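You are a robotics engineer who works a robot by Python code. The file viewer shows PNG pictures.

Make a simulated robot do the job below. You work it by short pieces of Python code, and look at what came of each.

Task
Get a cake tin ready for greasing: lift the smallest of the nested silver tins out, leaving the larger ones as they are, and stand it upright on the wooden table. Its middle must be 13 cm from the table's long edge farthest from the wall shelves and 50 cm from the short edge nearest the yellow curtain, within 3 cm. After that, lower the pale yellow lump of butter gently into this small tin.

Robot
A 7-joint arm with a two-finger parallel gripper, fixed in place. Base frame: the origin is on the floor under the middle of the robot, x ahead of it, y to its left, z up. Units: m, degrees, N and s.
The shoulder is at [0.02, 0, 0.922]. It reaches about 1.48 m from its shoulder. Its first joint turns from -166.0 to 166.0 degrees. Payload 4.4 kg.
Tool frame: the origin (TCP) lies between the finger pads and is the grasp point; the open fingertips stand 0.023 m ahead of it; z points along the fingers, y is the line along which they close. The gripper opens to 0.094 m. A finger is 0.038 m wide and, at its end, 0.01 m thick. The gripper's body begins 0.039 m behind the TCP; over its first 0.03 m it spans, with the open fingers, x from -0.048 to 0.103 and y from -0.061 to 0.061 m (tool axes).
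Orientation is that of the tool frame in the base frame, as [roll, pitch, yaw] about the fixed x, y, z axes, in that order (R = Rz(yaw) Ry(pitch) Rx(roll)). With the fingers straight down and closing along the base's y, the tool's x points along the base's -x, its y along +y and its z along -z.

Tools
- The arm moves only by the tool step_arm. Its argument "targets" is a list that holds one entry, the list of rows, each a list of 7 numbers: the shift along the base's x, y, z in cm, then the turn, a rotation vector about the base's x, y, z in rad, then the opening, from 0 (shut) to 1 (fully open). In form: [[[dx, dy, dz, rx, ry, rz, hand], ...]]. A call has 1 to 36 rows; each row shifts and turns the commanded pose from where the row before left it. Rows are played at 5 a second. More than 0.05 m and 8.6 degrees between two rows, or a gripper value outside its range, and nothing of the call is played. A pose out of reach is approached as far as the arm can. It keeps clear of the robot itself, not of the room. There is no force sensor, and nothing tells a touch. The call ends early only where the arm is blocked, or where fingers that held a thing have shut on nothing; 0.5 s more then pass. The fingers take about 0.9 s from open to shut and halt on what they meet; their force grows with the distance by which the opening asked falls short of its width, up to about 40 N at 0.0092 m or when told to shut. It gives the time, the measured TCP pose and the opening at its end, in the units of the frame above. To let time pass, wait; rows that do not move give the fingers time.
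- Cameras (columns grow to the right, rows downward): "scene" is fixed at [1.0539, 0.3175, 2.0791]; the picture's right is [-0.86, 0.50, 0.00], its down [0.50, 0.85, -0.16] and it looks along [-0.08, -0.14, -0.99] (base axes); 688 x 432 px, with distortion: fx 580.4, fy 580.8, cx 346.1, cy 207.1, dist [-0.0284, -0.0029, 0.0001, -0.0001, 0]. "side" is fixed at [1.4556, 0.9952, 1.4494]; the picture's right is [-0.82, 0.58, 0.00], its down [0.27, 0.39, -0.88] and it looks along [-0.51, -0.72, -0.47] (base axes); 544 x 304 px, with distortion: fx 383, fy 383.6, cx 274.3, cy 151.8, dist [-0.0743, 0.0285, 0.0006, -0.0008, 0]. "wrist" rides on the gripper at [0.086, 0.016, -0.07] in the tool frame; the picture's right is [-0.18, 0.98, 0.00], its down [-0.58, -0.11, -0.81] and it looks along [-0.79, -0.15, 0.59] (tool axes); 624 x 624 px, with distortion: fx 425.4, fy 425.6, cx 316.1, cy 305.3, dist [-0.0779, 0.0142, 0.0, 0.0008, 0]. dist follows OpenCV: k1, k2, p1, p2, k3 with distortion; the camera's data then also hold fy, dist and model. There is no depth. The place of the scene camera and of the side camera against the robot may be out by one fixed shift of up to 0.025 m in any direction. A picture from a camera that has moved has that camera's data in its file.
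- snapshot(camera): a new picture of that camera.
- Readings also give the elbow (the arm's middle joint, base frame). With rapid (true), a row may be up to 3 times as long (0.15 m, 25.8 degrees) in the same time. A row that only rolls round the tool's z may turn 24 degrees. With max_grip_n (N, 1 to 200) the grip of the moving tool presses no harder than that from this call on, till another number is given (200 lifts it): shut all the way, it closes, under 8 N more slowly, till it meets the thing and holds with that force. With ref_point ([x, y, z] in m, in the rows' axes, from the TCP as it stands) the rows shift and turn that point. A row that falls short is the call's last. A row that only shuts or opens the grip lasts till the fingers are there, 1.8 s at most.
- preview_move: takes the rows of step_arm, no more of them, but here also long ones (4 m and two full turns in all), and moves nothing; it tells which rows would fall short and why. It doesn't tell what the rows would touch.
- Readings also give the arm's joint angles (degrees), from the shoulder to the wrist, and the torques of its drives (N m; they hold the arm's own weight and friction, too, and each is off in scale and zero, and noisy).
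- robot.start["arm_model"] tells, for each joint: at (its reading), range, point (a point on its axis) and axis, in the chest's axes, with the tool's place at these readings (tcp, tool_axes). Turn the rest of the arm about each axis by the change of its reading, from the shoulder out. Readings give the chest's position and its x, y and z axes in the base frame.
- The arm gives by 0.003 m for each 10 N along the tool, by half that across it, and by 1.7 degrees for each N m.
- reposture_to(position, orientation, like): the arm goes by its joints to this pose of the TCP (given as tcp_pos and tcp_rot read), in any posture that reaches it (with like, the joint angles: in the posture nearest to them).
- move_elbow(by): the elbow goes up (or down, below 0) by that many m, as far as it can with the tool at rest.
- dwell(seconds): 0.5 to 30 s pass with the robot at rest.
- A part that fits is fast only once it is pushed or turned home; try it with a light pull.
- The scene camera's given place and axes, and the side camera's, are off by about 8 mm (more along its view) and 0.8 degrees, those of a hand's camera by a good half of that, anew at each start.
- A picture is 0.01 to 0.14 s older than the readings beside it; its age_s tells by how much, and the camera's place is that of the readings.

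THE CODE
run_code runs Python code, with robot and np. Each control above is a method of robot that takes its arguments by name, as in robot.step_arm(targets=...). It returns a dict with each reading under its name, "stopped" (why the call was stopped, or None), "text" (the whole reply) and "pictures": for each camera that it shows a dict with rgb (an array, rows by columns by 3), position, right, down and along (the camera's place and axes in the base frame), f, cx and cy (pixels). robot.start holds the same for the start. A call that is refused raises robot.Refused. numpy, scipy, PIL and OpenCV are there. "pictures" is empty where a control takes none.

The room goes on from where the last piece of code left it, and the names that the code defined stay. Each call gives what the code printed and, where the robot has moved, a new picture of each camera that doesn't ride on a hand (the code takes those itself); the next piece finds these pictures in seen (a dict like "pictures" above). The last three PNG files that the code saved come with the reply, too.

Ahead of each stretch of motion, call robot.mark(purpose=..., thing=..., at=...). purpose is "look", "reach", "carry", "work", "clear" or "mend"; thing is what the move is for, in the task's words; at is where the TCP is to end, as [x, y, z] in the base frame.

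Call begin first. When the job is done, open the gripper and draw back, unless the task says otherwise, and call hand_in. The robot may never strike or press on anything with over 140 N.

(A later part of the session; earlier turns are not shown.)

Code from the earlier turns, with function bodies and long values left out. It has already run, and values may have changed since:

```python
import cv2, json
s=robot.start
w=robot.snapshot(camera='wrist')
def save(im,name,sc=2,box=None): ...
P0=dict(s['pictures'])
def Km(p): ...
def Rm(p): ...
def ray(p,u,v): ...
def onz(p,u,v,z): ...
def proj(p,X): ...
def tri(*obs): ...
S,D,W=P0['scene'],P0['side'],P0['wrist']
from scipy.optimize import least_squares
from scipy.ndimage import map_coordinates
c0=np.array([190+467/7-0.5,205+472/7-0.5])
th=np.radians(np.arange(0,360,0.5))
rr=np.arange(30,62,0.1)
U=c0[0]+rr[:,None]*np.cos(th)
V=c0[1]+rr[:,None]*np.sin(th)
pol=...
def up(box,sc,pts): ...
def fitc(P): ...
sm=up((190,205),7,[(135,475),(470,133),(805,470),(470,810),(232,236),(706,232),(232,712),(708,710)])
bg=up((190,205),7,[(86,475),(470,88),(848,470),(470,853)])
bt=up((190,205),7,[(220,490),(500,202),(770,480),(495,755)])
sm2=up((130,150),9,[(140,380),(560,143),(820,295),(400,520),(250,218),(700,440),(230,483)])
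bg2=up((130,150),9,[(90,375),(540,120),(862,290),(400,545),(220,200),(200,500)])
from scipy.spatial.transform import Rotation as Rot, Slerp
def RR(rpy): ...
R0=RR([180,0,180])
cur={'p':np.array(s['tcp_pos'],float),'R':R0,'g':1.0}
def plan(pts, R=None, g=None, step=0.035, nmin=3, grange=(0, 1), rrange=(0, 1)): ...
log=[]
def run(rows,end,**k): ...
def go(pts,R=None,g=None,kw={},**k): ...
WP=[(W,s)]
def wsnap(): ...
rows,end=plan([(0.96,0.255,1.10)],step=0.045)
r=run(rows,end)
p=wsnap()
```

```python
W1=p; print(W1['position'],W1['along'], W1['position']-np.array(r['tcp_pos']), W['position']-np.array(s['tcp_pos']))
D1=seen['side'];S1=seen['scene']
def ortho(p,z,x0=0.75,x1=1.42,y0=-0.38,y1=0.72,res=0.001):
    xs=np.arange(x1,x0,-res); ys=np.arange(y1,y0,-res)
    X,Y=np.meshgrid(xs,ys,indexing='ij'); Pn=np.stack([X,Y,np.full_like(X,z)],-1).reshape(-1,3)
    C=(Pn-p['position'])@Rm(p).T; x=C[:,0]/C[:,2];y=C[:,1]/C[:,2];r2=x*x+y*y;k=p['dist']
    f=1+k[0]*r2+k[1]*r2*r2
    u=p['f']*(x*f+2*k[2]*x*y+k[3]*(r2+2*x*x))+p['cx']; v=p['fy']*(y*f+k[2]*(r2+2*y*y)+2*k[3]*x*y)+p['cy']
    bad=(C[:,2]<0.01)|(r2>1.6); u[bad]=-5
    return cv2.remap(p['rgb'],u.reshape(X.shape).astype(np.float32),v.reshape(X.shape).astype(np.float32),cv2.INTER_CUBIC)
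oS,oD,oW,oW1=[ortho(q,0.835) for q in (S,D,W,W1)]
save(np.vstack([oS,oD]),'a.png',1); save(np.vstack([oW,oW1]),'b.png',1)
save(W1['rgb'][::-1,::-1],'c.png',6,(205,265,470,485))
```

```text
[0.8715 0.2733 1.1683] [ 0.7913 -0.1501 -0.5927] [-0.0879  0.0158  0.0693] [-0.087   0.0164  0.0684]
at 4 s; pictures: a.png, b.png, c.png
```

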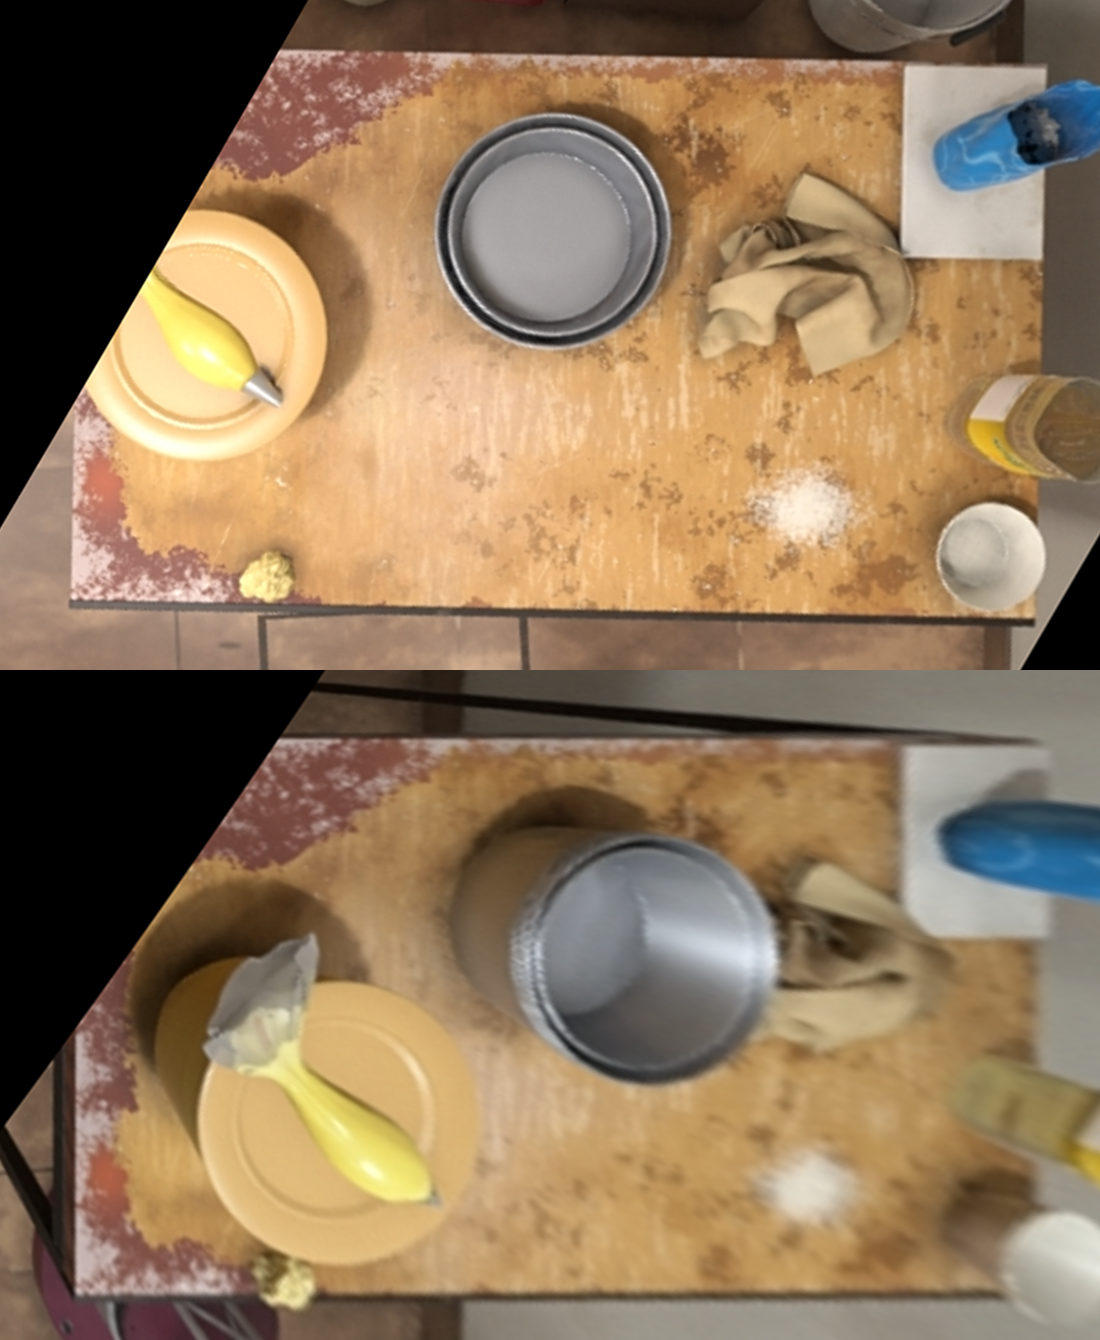

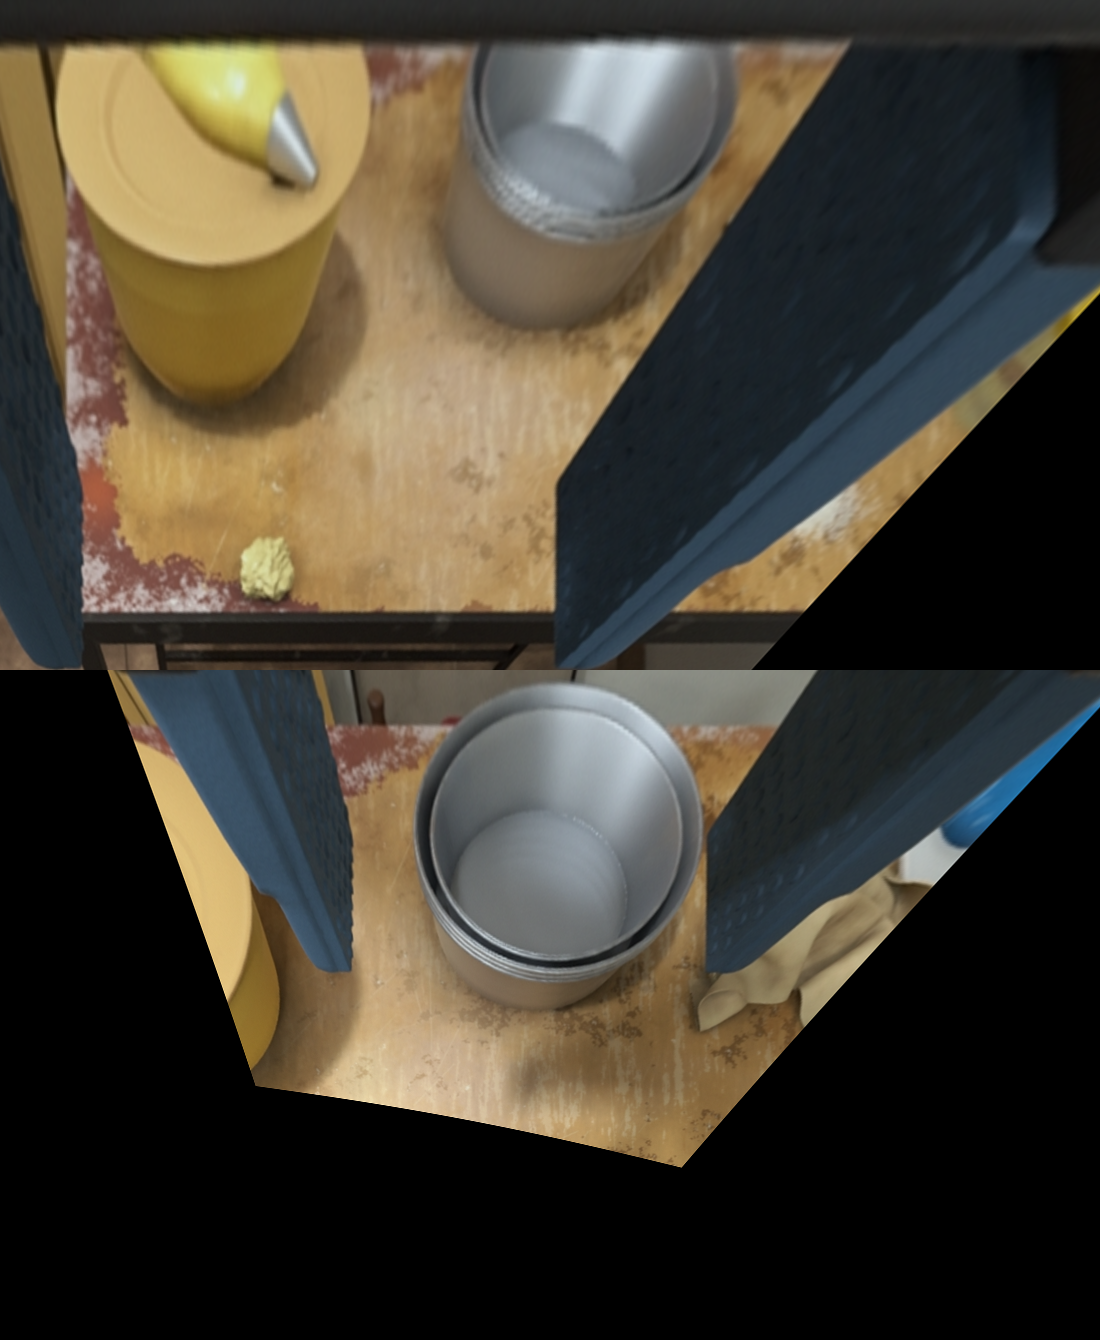

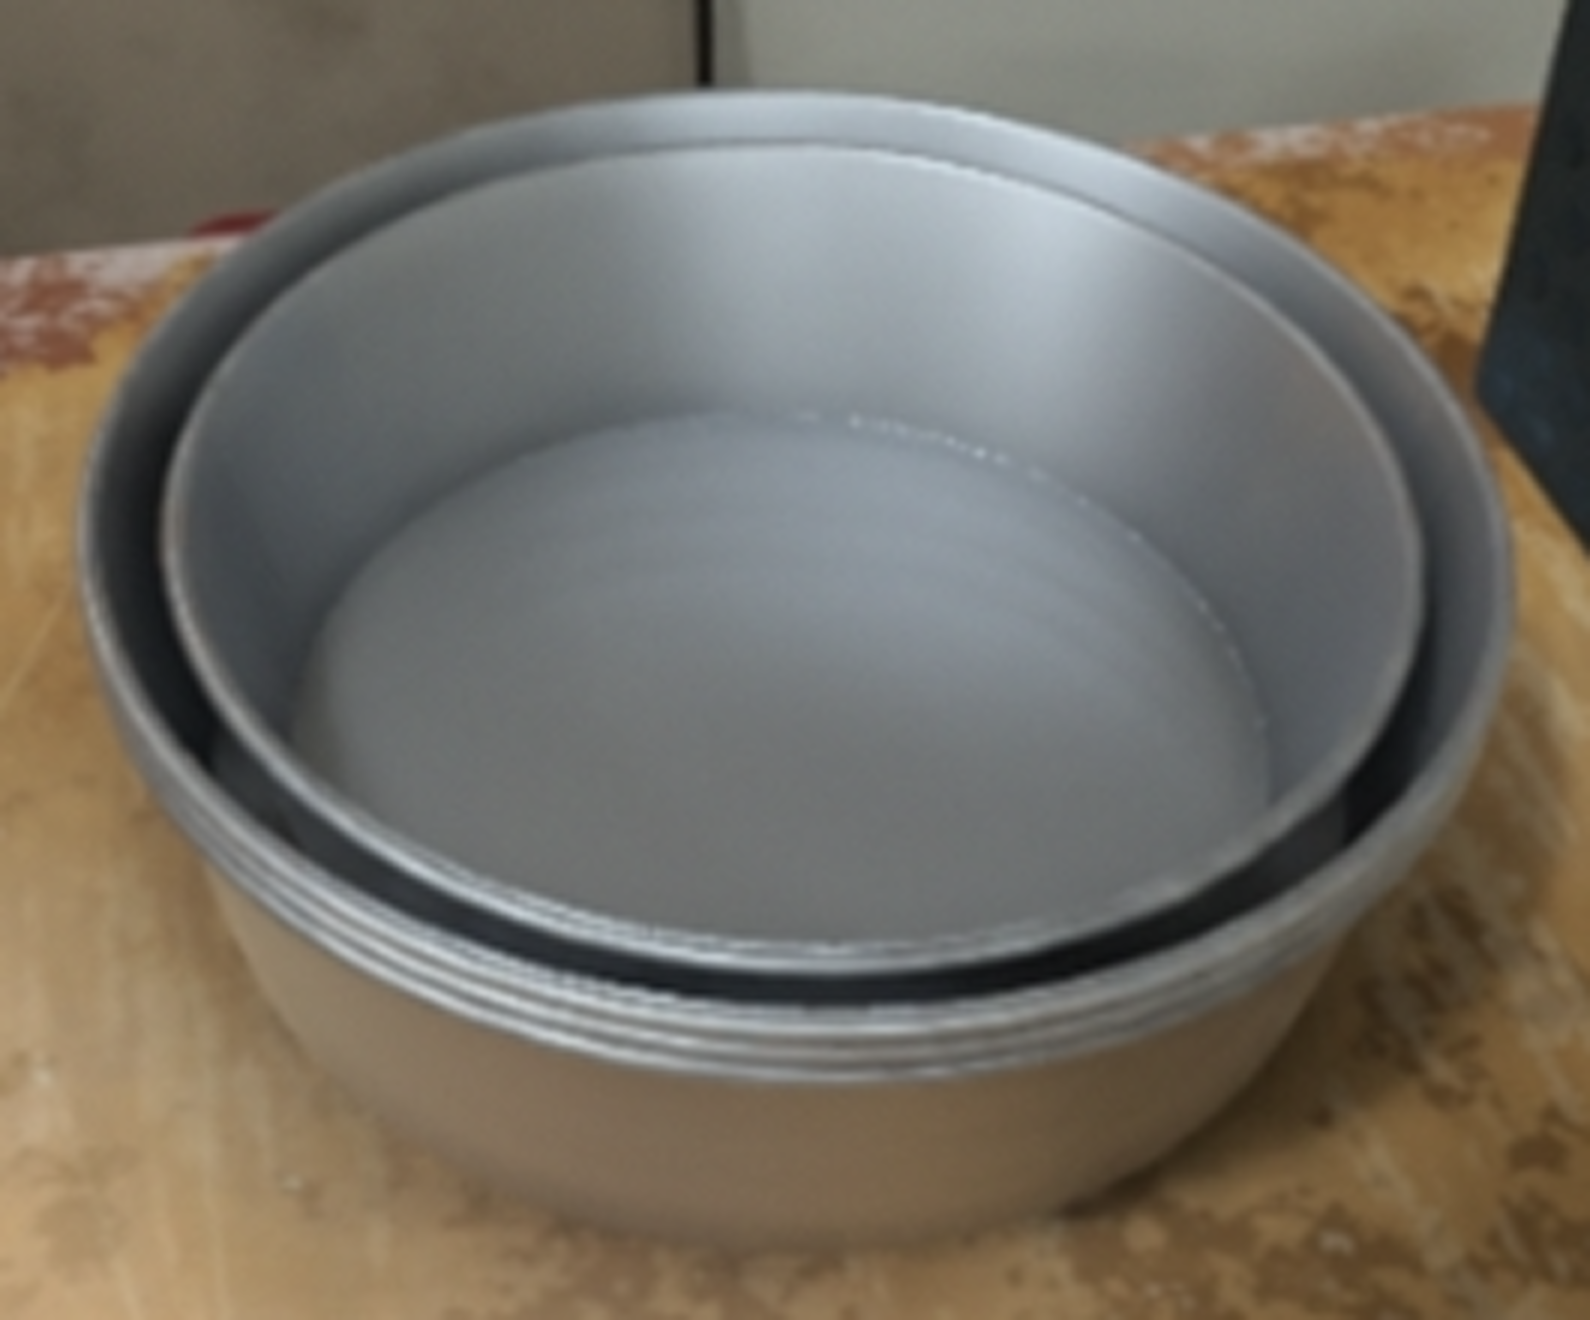

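```python
def hp(o):
    o=o.astype(np.float32).mean(2); return cv2.GaussianBlur(o,(0,0),1.5)-cv2.GaussianBlur(o,(0,0),8)
Z0=0.835
def ij2X(i,j): return np.array([1.42-i*0.001,0.72-j*0.001,Z0])
def free(i,j):
    if np.hypot(i-230,j-553)<140: return False
    if np.hypot(i-335,j-200)<150: return False
    if np.hypot(i-577,j-267)<52: return False
    if j>675 and 150<i<398: return False
    if j>920: return False
    return 80<i<590 and j>95
hS=hp(oS)
def match(p,sr=24,thr=0.72,h=20):
    hq=hp(ortho(p,Z0)); out=[]
    for i in range(82,590,14):
        for j in range(96,920,14):
            if not free(i,j): continue
            T=hS[i-h:i+h+1,j-h:j+h+1]
            if T.std()<1.8: continue
            A=hq[i-h-sr:i+h+sr+1,j-h-sr:j+h+sr+1]
            m=cv2.matchTemplate(A,T,cv2.TM_CCOEFF_NORMED); a,b=np.unravel_index(m.argmax(),m.shape)
            if m[a,b]<thr or min(a,b)<1 or max(a,b)>2*sr-1: continue
            da=0.5*(m[a-1,b]-m[a+1,b])/(m[a-1,b]-2*m[a,b]+m[a+1,b]); db=0.5*(m[a,b-1]-m[a,b+1])/(m[a,b-1]-2*m[a,b]+m[a,b+1])
            out.append((*proj(S,ij2X(i,j))[0],*proj(p,ij2X(i+a+da-sr,j+b+db-sr))[0]))
    return np.array(out)
M={'D':match(D),'W0':match(W),'W1':match(W1)}
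print({k:len(v) for k,v in M.items()})
def adj(p,x):
    # x: shift and turn in the camera's own axes
    R=Rm(p); q=dict(p); q['position']=p['position']+R.T@x[:3]
    Rn=Rot.from_rotvec(x[3:6]).as_matrix().T@R
    q['right'],q['down'],q['along']=Rn; return q
def onzN(p,uv,z):
    xy=cv2.undistortPoints(np.array(uv,float).reshape(-1,1,2),Km(p),np.array(p['dist'],float))[:,0]
    d=np.c_[xy,np.ones(len(xy))]@Rm(p); return p['position']+d*((z-p['position'][2])/d[:,2])[:,None]
CW={'W0':W,'W1':W1}
def res(x):
    Sx=adj(S,x[0:6]); out=[]
    for k,m in M.items():
        q=adj(D,x[6:12]) if k=='D' else adj(CW[k],x[12:18])
        out.append(((proj(q,onzN(Sx,m[:,:2],x[18]))-m[:,2:])/0.7).ravel())
    sg=np.r_[[0.015]*3,[0.012]*3,[0.015]*3,[0.012]*3,[0.004]*3,[0.006]*3]
    out.append(x[:18]/sg); return np.concatenate(out)
x0=np.r_[np.zeros(18),0.835]
f=least_squares(res,x0,loss='soft_l1',x_scale=0.01); f=least_squares(res,f.x,loss='cauchy',f_scale=2,x_scale=0.01);X=f.x
print(X[:6],X[6:12],X[12:18],X[18],np.median(np.abs(f.fun))*0.7)
print(np.sqrt(np.diag(np.linalg.inv(f.jac.T@f.jac))))
Sc,Dc,Wc0,Wc1=adj(S,X[:6]),adj(D,X[6:12]),adj(W,X[12:18]),adj(W1,X[12:18])
def upf(box,sc,pts): return [(623-u,623-v) for u,v in up(box,sc,pts)]
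sm3=upf((205,265),6,[(172,540),(770,147),(1415,580),(830,958),(300,283),(1250,295),(300,787),(1300,803),(500,183),(1050,193),(550,915),(1100,922)])
bg3=upf((205,265),6,[(90,540),(770,96),(1500,570),(830,1022),(300,860),(1300,890),(550,982),(300,207),(1250,222)])
for z in (0.895,0.90,0.905,0.91,0.915):
    print(z,'small',fitc(onzN(Sc,sm,z)),fitc(onzN(Dc,sm2,z)),fitc(onzN(Wc1,sm3,z)))
    print(z,'   big',fitc(onzN(Sc,bg,z)),fitc(onzN(Dc,bg2,z)),fitc(onzN(Wc1,bg3,z)))
def toolpts(rr,pts): return np.array(rr['tcp_pos'])+RR(rr['tcp_rot']).apply(pts)
im=cv2.resize(W1['rgb'][::-1,::-1].copy(),None,fx=2.5,fy=2.5,interpolation=cv2.INTER_CUBIC)
for q,col in ((W1,(255,0,0)),(Wc1,(0,255,0))):
  for sy in (-1,1):
    for pt in [(0.019,0.047,0.023),(-0.019,0.047,0.023),(0.019,0.057,0.023),(0.019,0.047,0),(0.019,0.047,-0.039)]:
        u,v=proj(q,toolpts(r,np.array(pt)*[1,sy,1]))[0]
        cv2.circle(im,(int((623.5-u)*2.5),int((623.5-v)*2.5)),3,col,-1)
save(im[450:1300],'a.png',1); save(ortho(Sc,X[18]),'b.png',1)
```

```text
{'D': 733, 'W0': 459, 'W1': 233}
[ 0.0151 -0.0037  0.0007 -0.0047 -0.0023 -0.0171] [ 0.002   0.0027 -0.0076  0.0021  0.0006  0.0013] [-0.001   0.0005  0.0009  0.0015  0.0034  0.0016] 0.842204909995067 0.10830546170308253
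[0.0044 0.0044 0.0038 0.0019 0.0017 0.0005 0.0039 0.0038 0.0039 0.0005
 0.0006 0.0005 0.0038 0.0038 0.0038 0.0004 0.0003 0.0005 0.0038]
0.895 small [1.1714 0.1875 0.0975 0.0006] [1.163  0.1661 0.0997 0.0011] [1.1875 0.1845 0.1018 0.0006]
0.895    big [1.1717 0.1864 0.1106 0.0001] [1.1622 0.1639 0.113  0.0013] [1.1922 0.1832 0.1161 0.0006]
0.9 small [1.1708 0.1881 0.0971 0.0006] [1.1657 0.1737 0.0988 0.001 ] [1.1817 0.1862 0.1    0.0006]
0.9    big [1.1712 0.1869 0.1101 0.0001] [1.1648 0.1714 0.112  0.0013] [1.1864 0.1849 0.114  0.0006]
0.905 small [1.1702 0.1886 0.0967 0.0006] [1.1683 0.1812 0.0979 0.001 ] [1.176  0.1878 0.0981 0.0005]
0.905    big [1.1706 0.1875 0.1097 0.0001] [1.1675 0.179  0.111  0.0013] [1.1805 0.1865 0.1119 0.0006]
0.91 small [1.1697 0.1892 0.0963 0.0006] [1.171  0.1887 0.097  0.001 ] [1.1702 0.1894 0.0962 0.0005]
0.91    big [1.1701 0.1881 0.1092 0.0001] [1.1702 0.1865 0.11   0.0012] [1.1746 0.1881 0.1098 0.0006]
0.915 small [1.1691 0.1898 0.0959 0.0006] [1.1736 0.1962 0.0961 0.001 ] [1.1644 0.191  0.0944 0.0005]
0.915    big [1.1695 0.1887 0.1087 0.0001] [1.1728 0.1941 0.1089 0.0012] [1.1688 0.1897 0.1076 0.0006]
at 4 s; pictures: a.png, b.png
```

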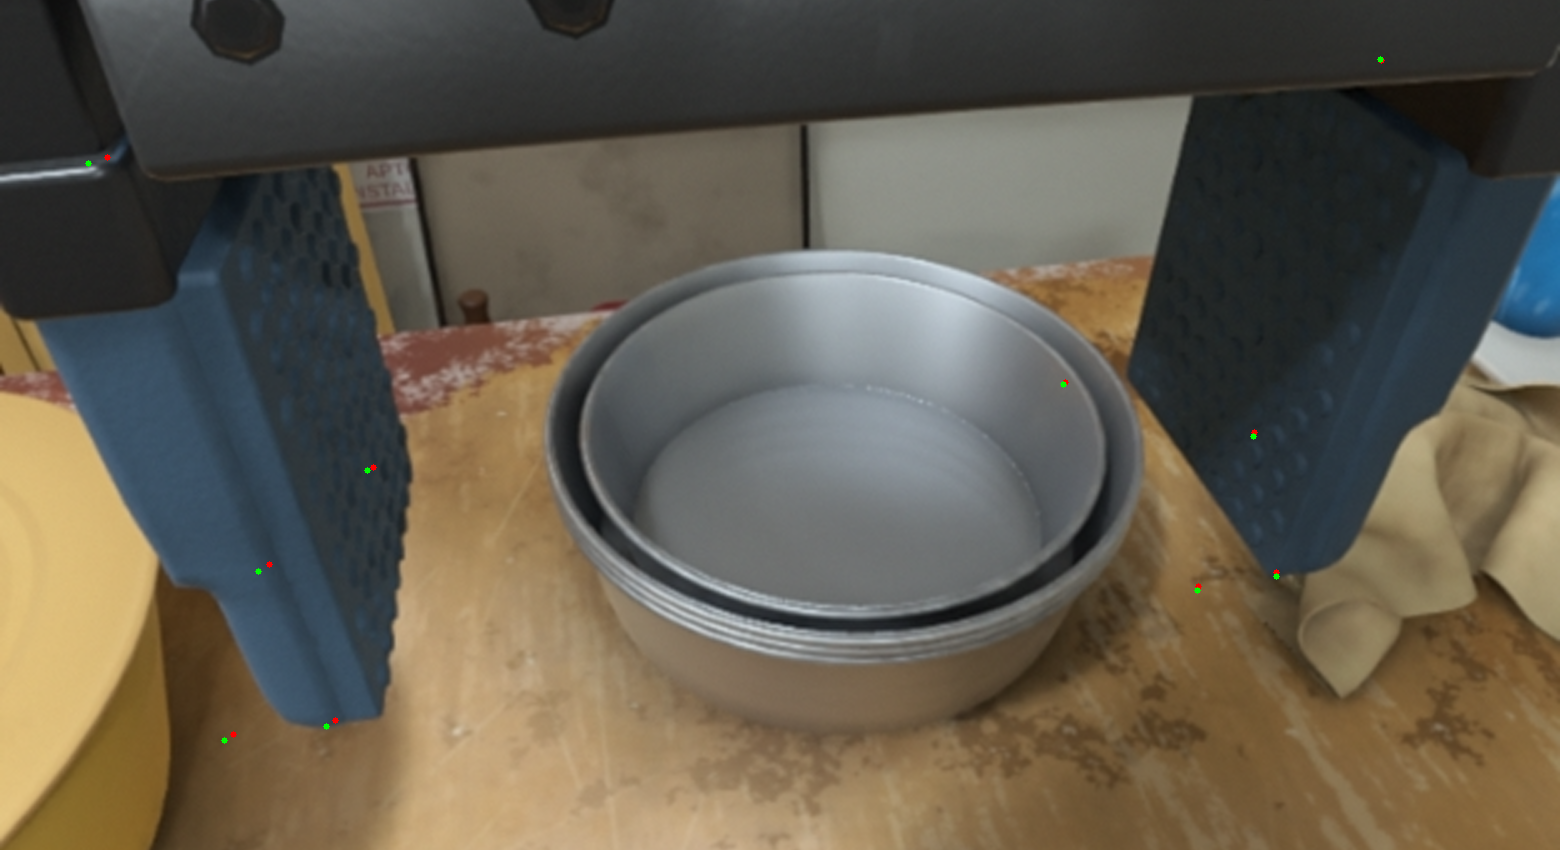

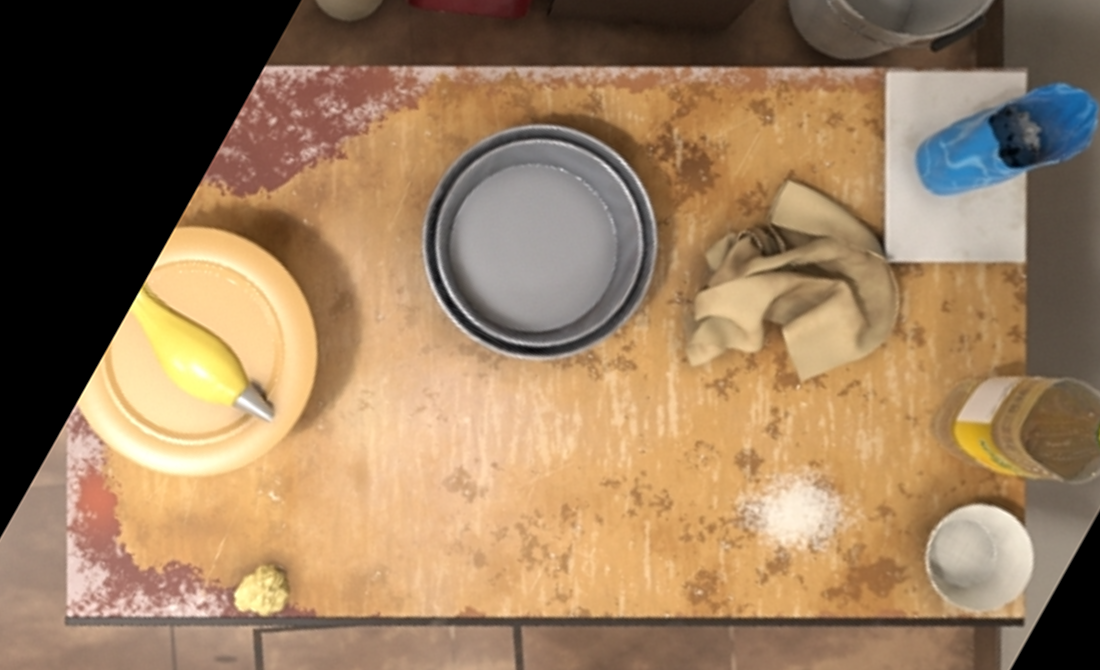

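```python
def fl(x,y): return (623.5-(x+0.5)/2.5,623.5-(y+450+0.5)/2.5)
obs=np.array([fl(382,717),fl(411,474),fl(1276,575),fl(1128,376)])
tp=np.array([(0.019,0.047,0.023),(-0.019,0.047,0.023),(0.019,-0.047,0.023),(-0.019,-0.047,0.023)])
def shift(p,t): q=dict(p); q['position']=p['position']+t; return q
f2=least_squares(lambda t:(proj(shift(Wc1,t),toolpts(r,tp))-obs).ravel(),np.zeros(3),x_scale=0.001)
print(f2.x,f2.fun); T=f2.x
f3=least_squares(lambda t:(proj(shift(Wc0,t),toolpts(s,tp))-obs).ravel(),np.zeros(3),x_scale=0.001)
print(f3.x,f3.fun)
q=shift(Wc1,T); Rt=RR(r['tcp_rot'])
def ontoolx(u,v,x=0.019):
    o,d=ray(q,u,v); o=Rt.inv().apply(o-np.array(r['tcp_pos'])); d=Rt.inv().apply(d); return o+d*(x-o[0])/d[0]
for pt in [(382,717),(320,727),(285,720),(262,690),(215,590),(178,586),(150,540),(75,400),(40,322),(1276,575),(1320,570),(1345,555),(1405,430),(1440,412),(1550,180)]:
    print(pt,ontoolx(*fl(*pt))*1000)
save(W1['rgb'][::-1,::-1],'a.png',6,(0,290,190,490))
im=cv2.resize(D1['rgb'][55:130,230:310].copy(),None,fx=10,fy=10,interpolation=cv2.INTER_CUBIC)
for u,v in proj(shift(Dc,T),toolpts(r,np.r_[tp,tp*[1,57/47,1]])):
    cv2.circle(im,(int((u-230+.5)*10),int((v-55+.5)*10)),3,(0,255,0),-1)
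save(im,'b.png',1)
bt3=upf((205,265),6,[(853,420),(980,455),(1135,537),(1235,660),(1262,725),(700,413),(500,465),(400,530),(320,630)])
for z in (0.845,0.85,0.855,0.86): print(z,fitc(onzN(Wc1,bt3,z)),fitc(onzN(Sc,bt,z)))
```

```text
[ 0.0033  0.0068 -0.0035] [-0.8501 -2.9793 -0.8505  5.3384  0.2468 -2.5178  1.8494  1.4219]
[ 0.0024  0.0062 -0.0028] [-0.6965 -2.5714 -0.9411  5.7546  0.2773 -3.076   1.6678  1.0802]
(382, 717) [19.    46.928 21.798]
(320, 727) [19.     52.7827 22.0098]
(285, 720) [19.     55.5458 20.2245]
(262, 690) [19.     56.2598 15.4223]
(215, 590) [19.    56.152  1.785]
(178, 586) [19.     58.8318  0.7817]
(150, 540) [19.     59.1886 -4.7211]
(75, 400) [ 19.      59.5544 -19.0644]
(40, 322) [ 19.      59.3604 -25.8212]
(1276, 575) [ 19.     -46.7241  21.91  ]
(1320, 570) [ 19.     -52.4064  22.4271]
(1345, 555) [ 19.     -54.907   20.5844]
(1405, 430) [ 19.     -55.1658   2.5456]
(1440, 412) [ 19.     -58.5632   0.772 ]
(1550, 180) [ 19.     -58.8713 -25.0022]
0.845 [1.1818 0.1862 0.0855 0.0005] [1.1714 0.1876 0.0832 0.    ]
0.85 [1.177  0.1875 0.0842 0.0005] [1.1708 0.1881 0.0829 0.    ]
0.855 [1.1722 0.1889 0.0828 0.0005] [1.1703 0.1887 0.0825 0.    ]
0.86 [1.1674 0.1902 0.0815 0.0005] [1.1698 0.1892 0.0822 0.    ]
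at 4 s; pictures: a.png, b.png
```

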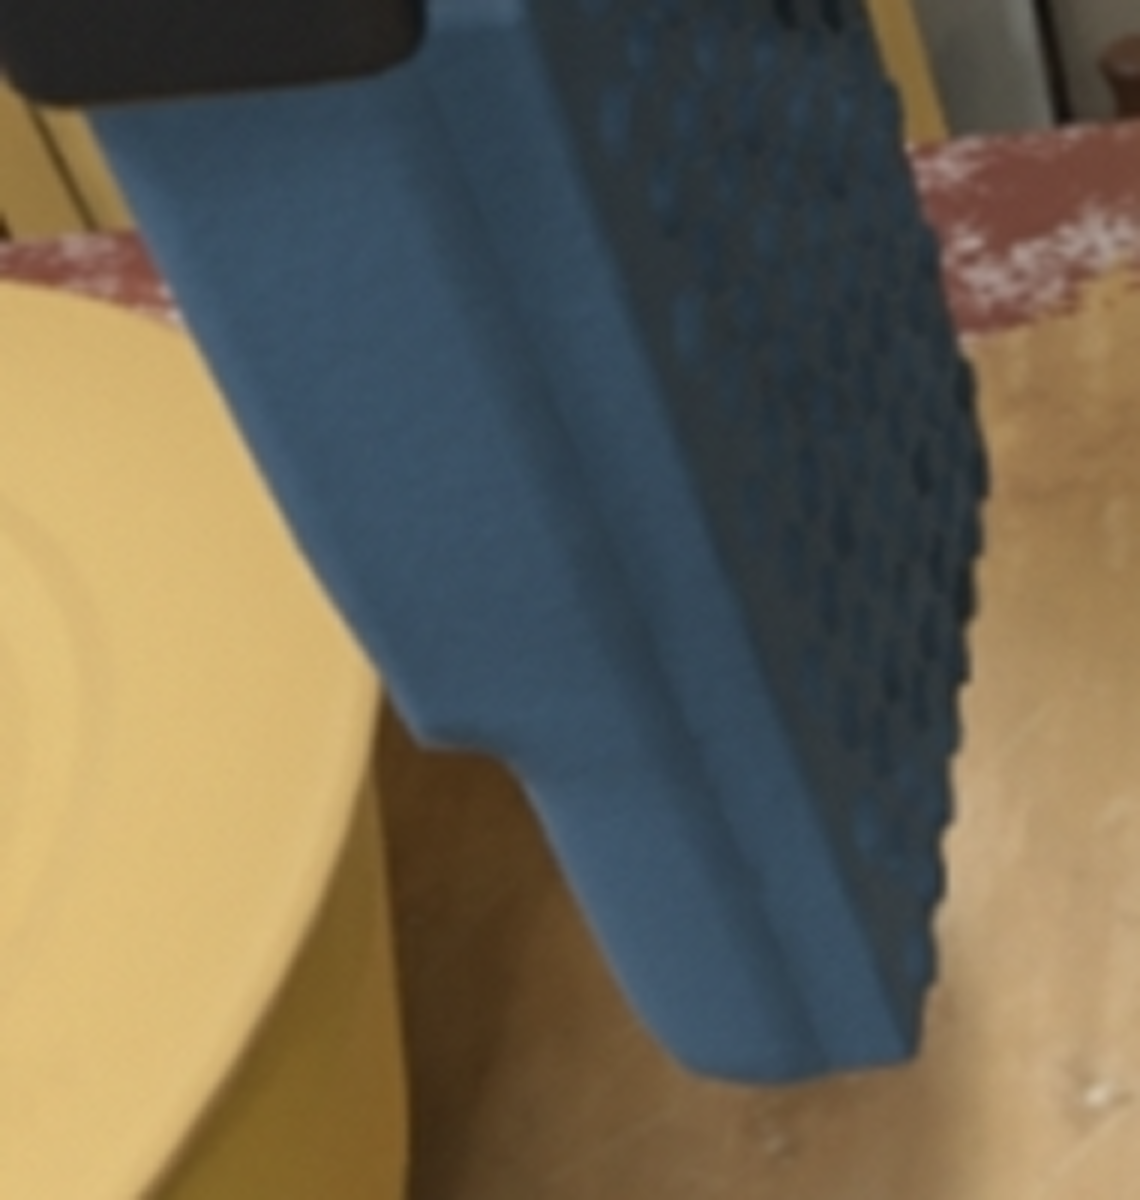

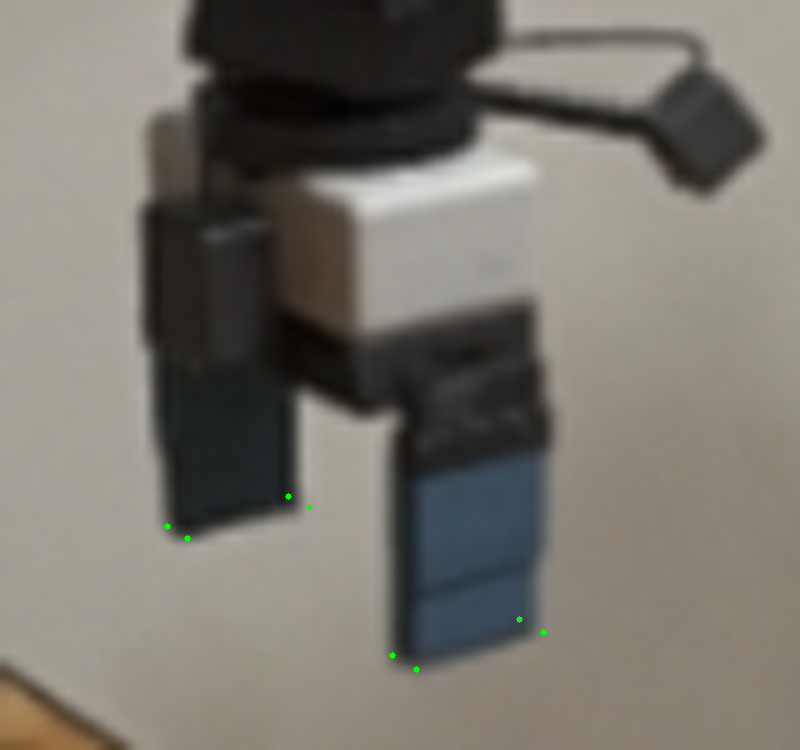

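```python
f2=least_squares(lambda t:np.r_[(proj(shift(Wc1,t[:3]),toolpts(r,tp*[t[3]/0.019,1,1]))-obs).ravel(),(proj(shift(Wc0,t[:3]),toolpts(s,tp*[t[3]/0.019,1,1]))-obs).ravel()],[0,0,0,0.019],x_scale=0.001)
print(f2.x,f2.fun); T=f2.x[:3]
XW=X[12:18].copy(); XW[:3]+=Rm(W1)@T
def cw(p): return adj(p,XW)
def cs(p): return shift(adj(p,X[:6]),T)
def cd(p): return shift(adj(p,X[6:12]),T)
ZT=X[18]+T[2]; cS=np.array([1.170,0.1893,0.910])+T; print(ZT,cS)
assert abs(cS[1]-0.196)<0.002 and abs(cS[2]-0.907)<0.003
robot.mark(purpose='reach',thing='smallest silver tin',at=[cS[0],cS[1]-0.025,0.908])
r1=go([(1.12,0.19,1.06),(cS[0],cS[1]-0.02,1.02),(cS[0],cS[1]-0.025,0.908)],step=0.035)
W2=wsnap(); save(W2['rgb'][::-1,::-1],'a.png',2,(0,180,624,624))
robot.mark(purpose='work',thing='smallest silver tin',at=[cS[0],cS[1]-0.043,0.908])
r2=go([(cS[0],cS[1]-0.043,0.908)],step=0.004)
W3=wsnap(); save(W3['rgb'][::-1,::-1],'b.png',2,(0,180,624,624))
save(robot.snapshot(camera='side')['pictures']['side']['rgb'],'c.png',9,(130,140,240,240))
```

```text
[ 0.0037  0.0064 -0.0037  0.0177] [ 0.5238  0.2622  0.9178  1.7504  3.0826  0.0028  0.5619 -1.4642 -0.6785
 -0.4504 -0.3267  2.1764 -1.478  -0.8934 -2.9353 -1.5086]
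0.8385392290453233 [1.1737 0.1957 0.9063]
13 rows; cmd [1.1737 0.1707 0.908 ] [180.   0. 180.]
clock: 6.5
tcp_pos: [1.1737, 0.1712, 0.9063]
tcp_rot: [-180.0, 0.0, 180.0]
finger_gap: 0.0939
joint angles: [-8.4, 49.3, 9.3, 53.8, 0.0, 67.5, 8.5]
joint torques: [-0.18, -86.48, -53.55, -19.62, 0.32, -0.08, 0.19]
elbow: [0.5851, 0.082, 1.2767]
joints allow a turn about the tool's z of: [160.0, -180.0]
chest position: [-0.0008, 0.0002, 0.9224]
chest axes: [[1.0, -0.0001, 0.0], [0.0001, 1.0, 0.0], [0.0, 0.0, 1.0]]
7 rows; cmd [1.1737 0.1527 0.908 ] [180.   0. 180.]
clock: 8.2
tcp_pos: [1.1738, 0.1545, 0.9076]
tcp_rot: [-180.0, 0.0, 180.0]
finger_gap: 0.0939
joint angles: [-7.6, 49.0, 9.5, 54.1, 0.0, 67.4, 7.6]
joint torques: [1.53, -85.3, -53.82, -19.12, 0.06, -0.02, 0.27]
elbow: [0.5846, 0.0725, 1.2793]
joints allow a turn about the tool's z of: [160.0, -180.0]
chest position: [-0.0008, 0.0002, 0.9224]
chest axes: [[1.0, 0.0, 0.0], [0.0, 1.0, 0.0], [0.0, 0.0, 1.0]]
at 8 s; pictures: scene, side, a.png, b.png, c.png
```

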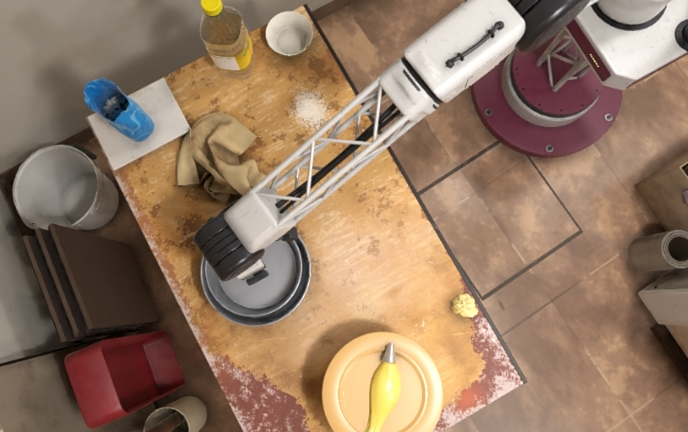

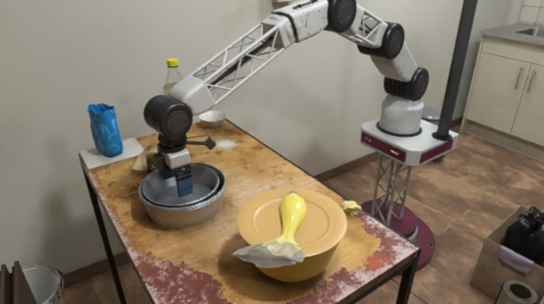

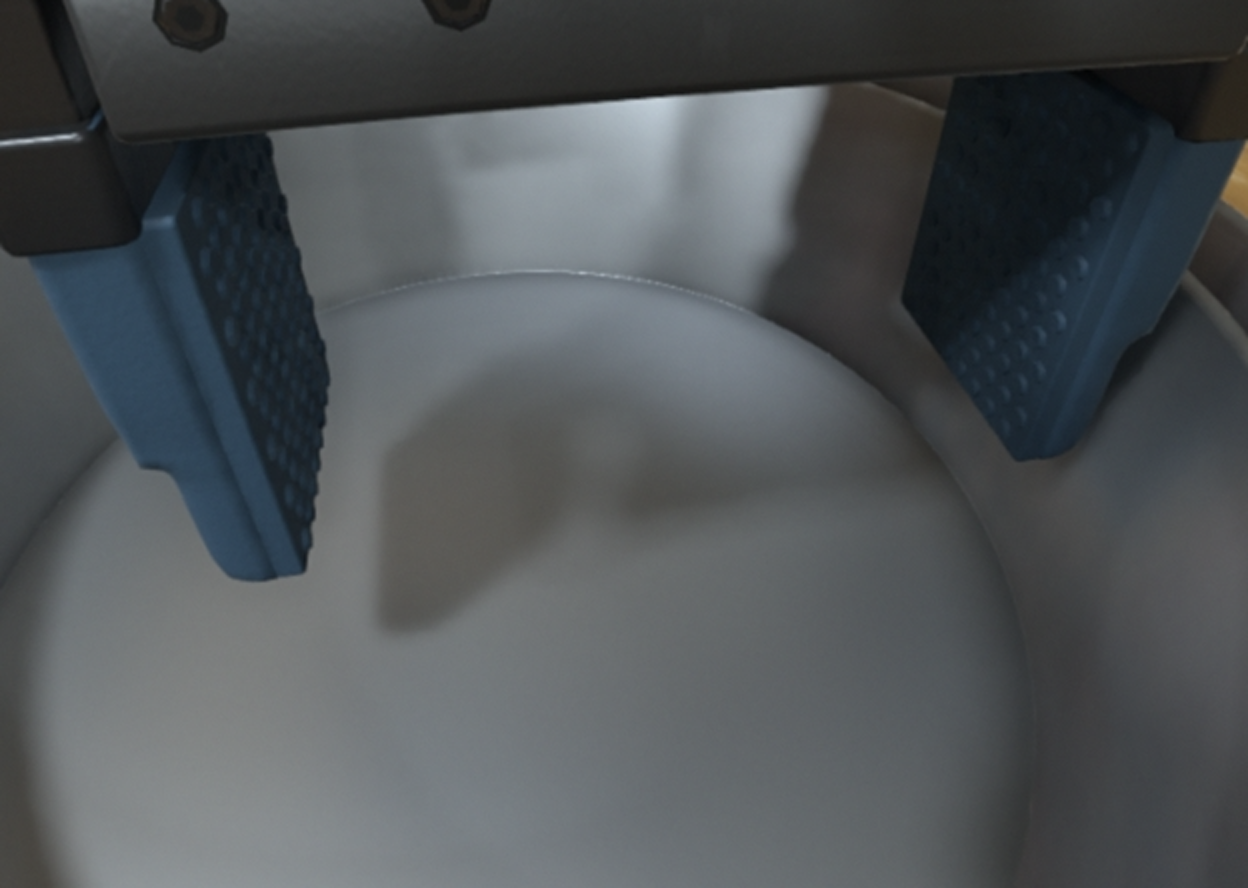

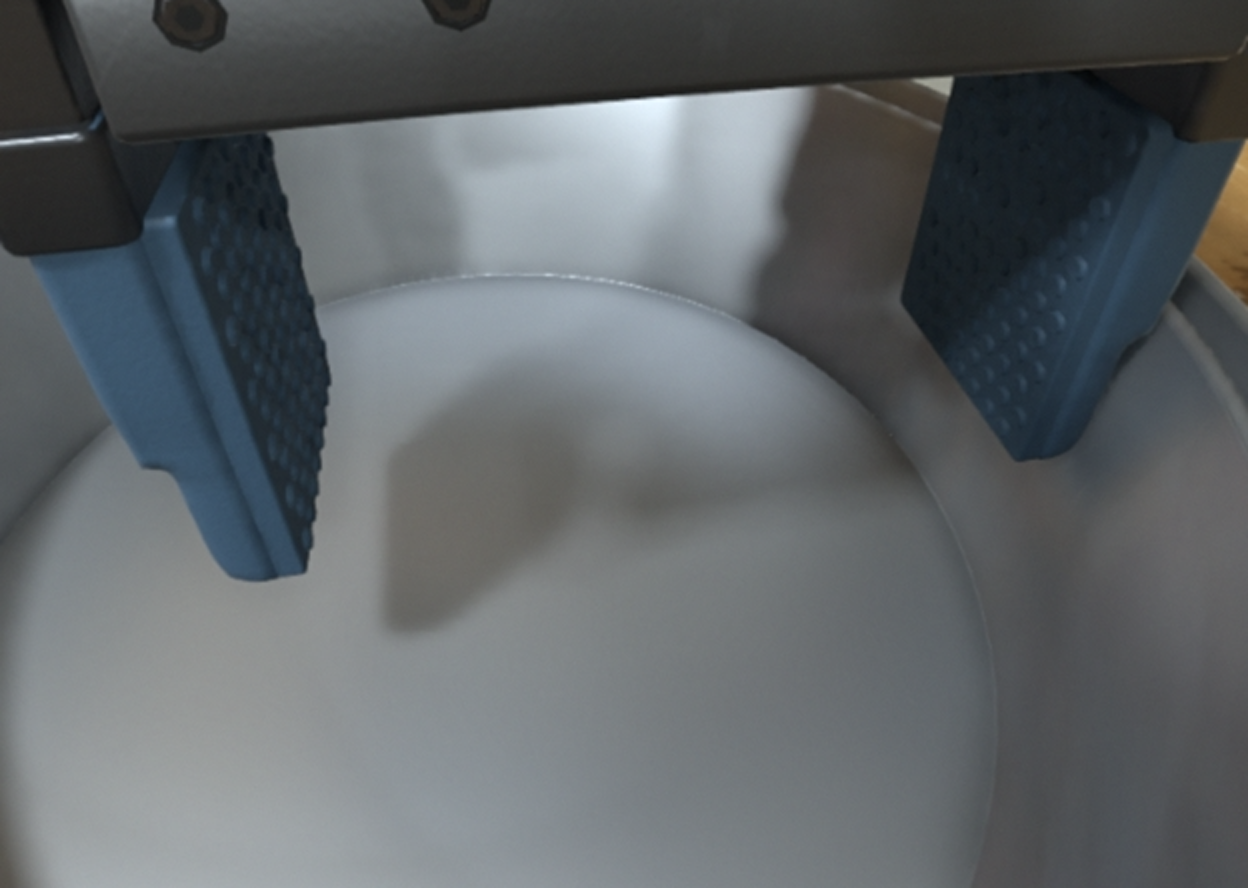

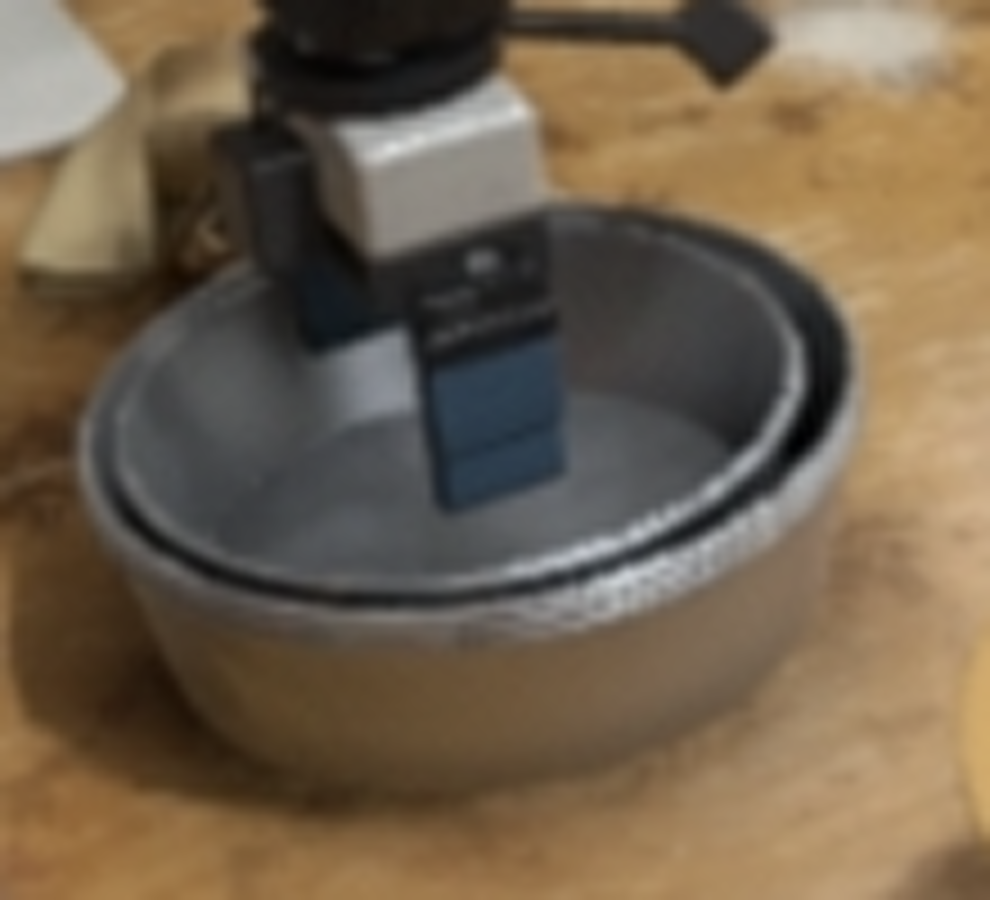

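```python
S3=seen['scene']
def o2(p,z): return ortho(p,z,1.04,1.31,0.06,0.33,0.0004)
a,b=o2(cs(S),0.908),o2(cs(S3),0.908)
save(np.hstack([a,b]),'a.png',1)
def prof(p,z,ys,x=cS[0]):
    g=p['rgb'].astype(float).mean(2); out=0
    for dx in (-0.006,-0.003,0,0.003,0.006):
        uv=proj(p,np.c_[np.full(len(ys),x+dx),ys,np.full(len(ys),z)]); out=out+map_coordinates(g,[uv[:,1],uv[:,0]],order=3)/5
    return out
ys=np.arange(0.274,0.312,0.001)
for y,u,v in zip(ys,prof(cs(S),0.908,ys),prof(cs(S3),0.908,ys)): print(round(y,3),int(u),int(v))
b2=upf((0,180),2,[(330,308),(450,276),(580,273),(740,308),(832,355),(900,410),(975,510),(1020,640),(60,497),(5,575)])
b3=upf((0,180),2,[(330,301),(450,277),(570,277),(700,306),(872,413),(945,515),(996,710),(50,477),(5,533)])
for z in (0.85,0.853,0.856): print(z,fitc(onzN(cw(W2),b2,z)),fitc(onzN(cw(W3),b3,z)))
```

```text
0.274 121 66
0.275 117 74
0.276 114 82
0.277 111 95
0.278 106 119
0.279 95 149
0.28 80 159
0.281 68 137
0.282 66 100
0.283 70 71
0.284 77 60
0.285 84 60
0.286 89 63
0.287 94 63
0.288 103 59
0.289 119 52
0.29 144 45
0.291 164 43
0.292 159 44
0.293 123 44
0.294 77 44
0.295 45 45
0.296 33 50
0.297 35 64
0.298 39 88
0.299 44 121
0.3 53 153
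0.301 72 170
0.302 101 163
0.303 138 146
0.304 164 137
0.305 167 137
0.306 154 139
0.307 142 141
0.308 139 143
0.309 140 144
0.31 141 145
0.311 141 146
0.85 [1.1782 0.1959 0.0844 0.0003] [1.1788 0.1871 0.0848 0.0003]
0.853 [1.176  0.1958 0.0823 0.0003] [1.1766 0.1868 0.0828 0.0003]
0.856 [1.1739 0.1957 0.0803 0.0003] [1.1745 0.1866 0.0807 0.0003]
at 8 s; pictures: a.png
```

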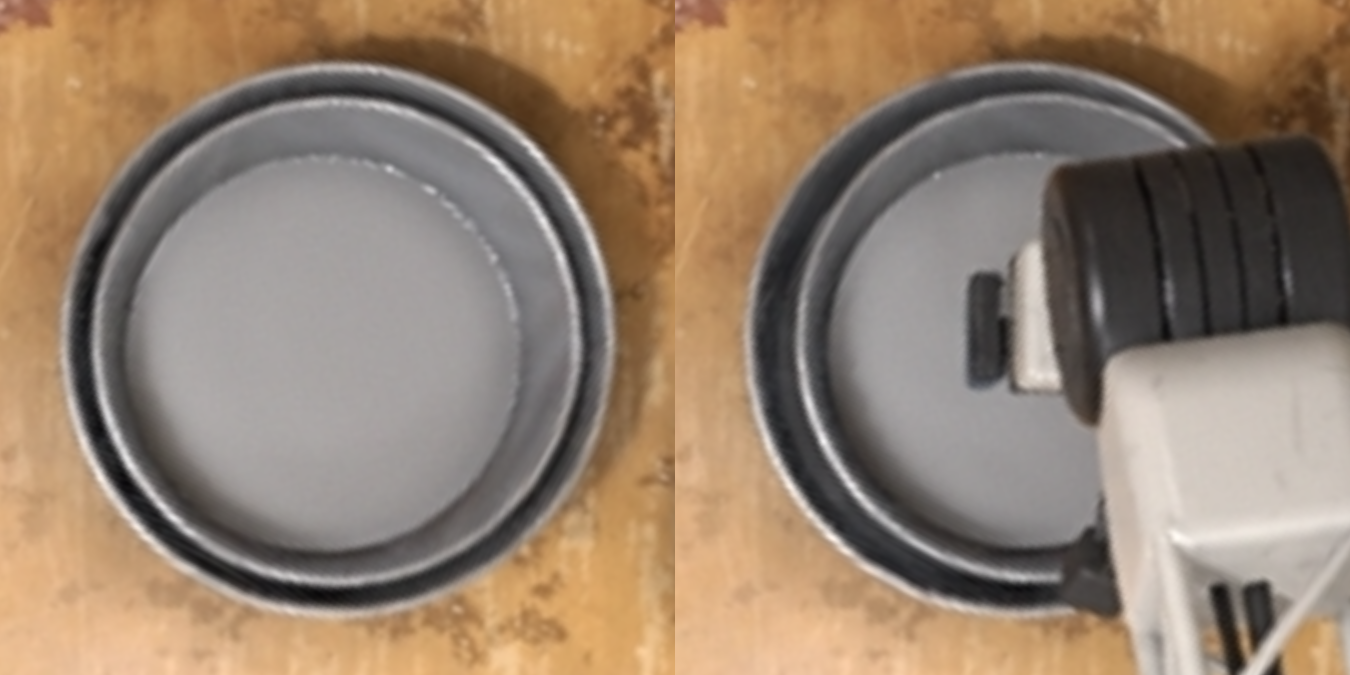

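```python
Rg=Rot.from_euler('x',-12,degrees=True)*R0
yt,zt=Rg.apply([0,1,0]),Rg.apply([0,0,1])
Q=np.array([1.174,0.2808,0.9063])
def gp(d,off=-0.0025): return Q+yt*off+zt*(d-0.023)
robot.mark(purpose='reach',thing='smallest silver tin',at=list(gp(0.026)))
r3=go([(1.174,0.185,0.975),(1.174,0.292,0.99),gp(-0.016)],R=Rg,g=0.15,step=0.022,grange=(0,0.6),rrange=(0.1,0.9))
W4=wsnap(); save(W4['rgb'][::-1,::-1],'a.png',2.5,(0,180,624,624))
S4=robot.snapshot(camera='scene')['pictures']['scene']; save(np.hstack([a,o2(cs(S4),0.908)]),'b.png',1)
```

```text
11 rows; cmd [1.174  0.2865 0.945 ] [-168.    0.  180.]
clock: 10.9
tcp_pos: [1.173, 0.2871, 0.9426]
tcp_rot: [-168.0, -0.2, 179.9]
finger_gap: 0.0138
joint angles: [-15.6, 53.2, 6.6, 47.4, -11.8, 76.6, 18.9]
joint torques: [0.06, -88.14, -54.7, -19.24, 0.06, 0.02, 0.18]
elbow: [0.5814, 0.1579, 1.2537]
joints allow a turn about the tool's z of: [150.0, -190.0]
chest position: [-0.0008, 0.0002, 0.9224]
chest axes: [[1.0, 0.0001, 0.0], [-0.0001, 1.0, 0.0], [0.0, 0.0, 1.0]]
at 11 s; pictures: scene, side, a.png, b.png
```

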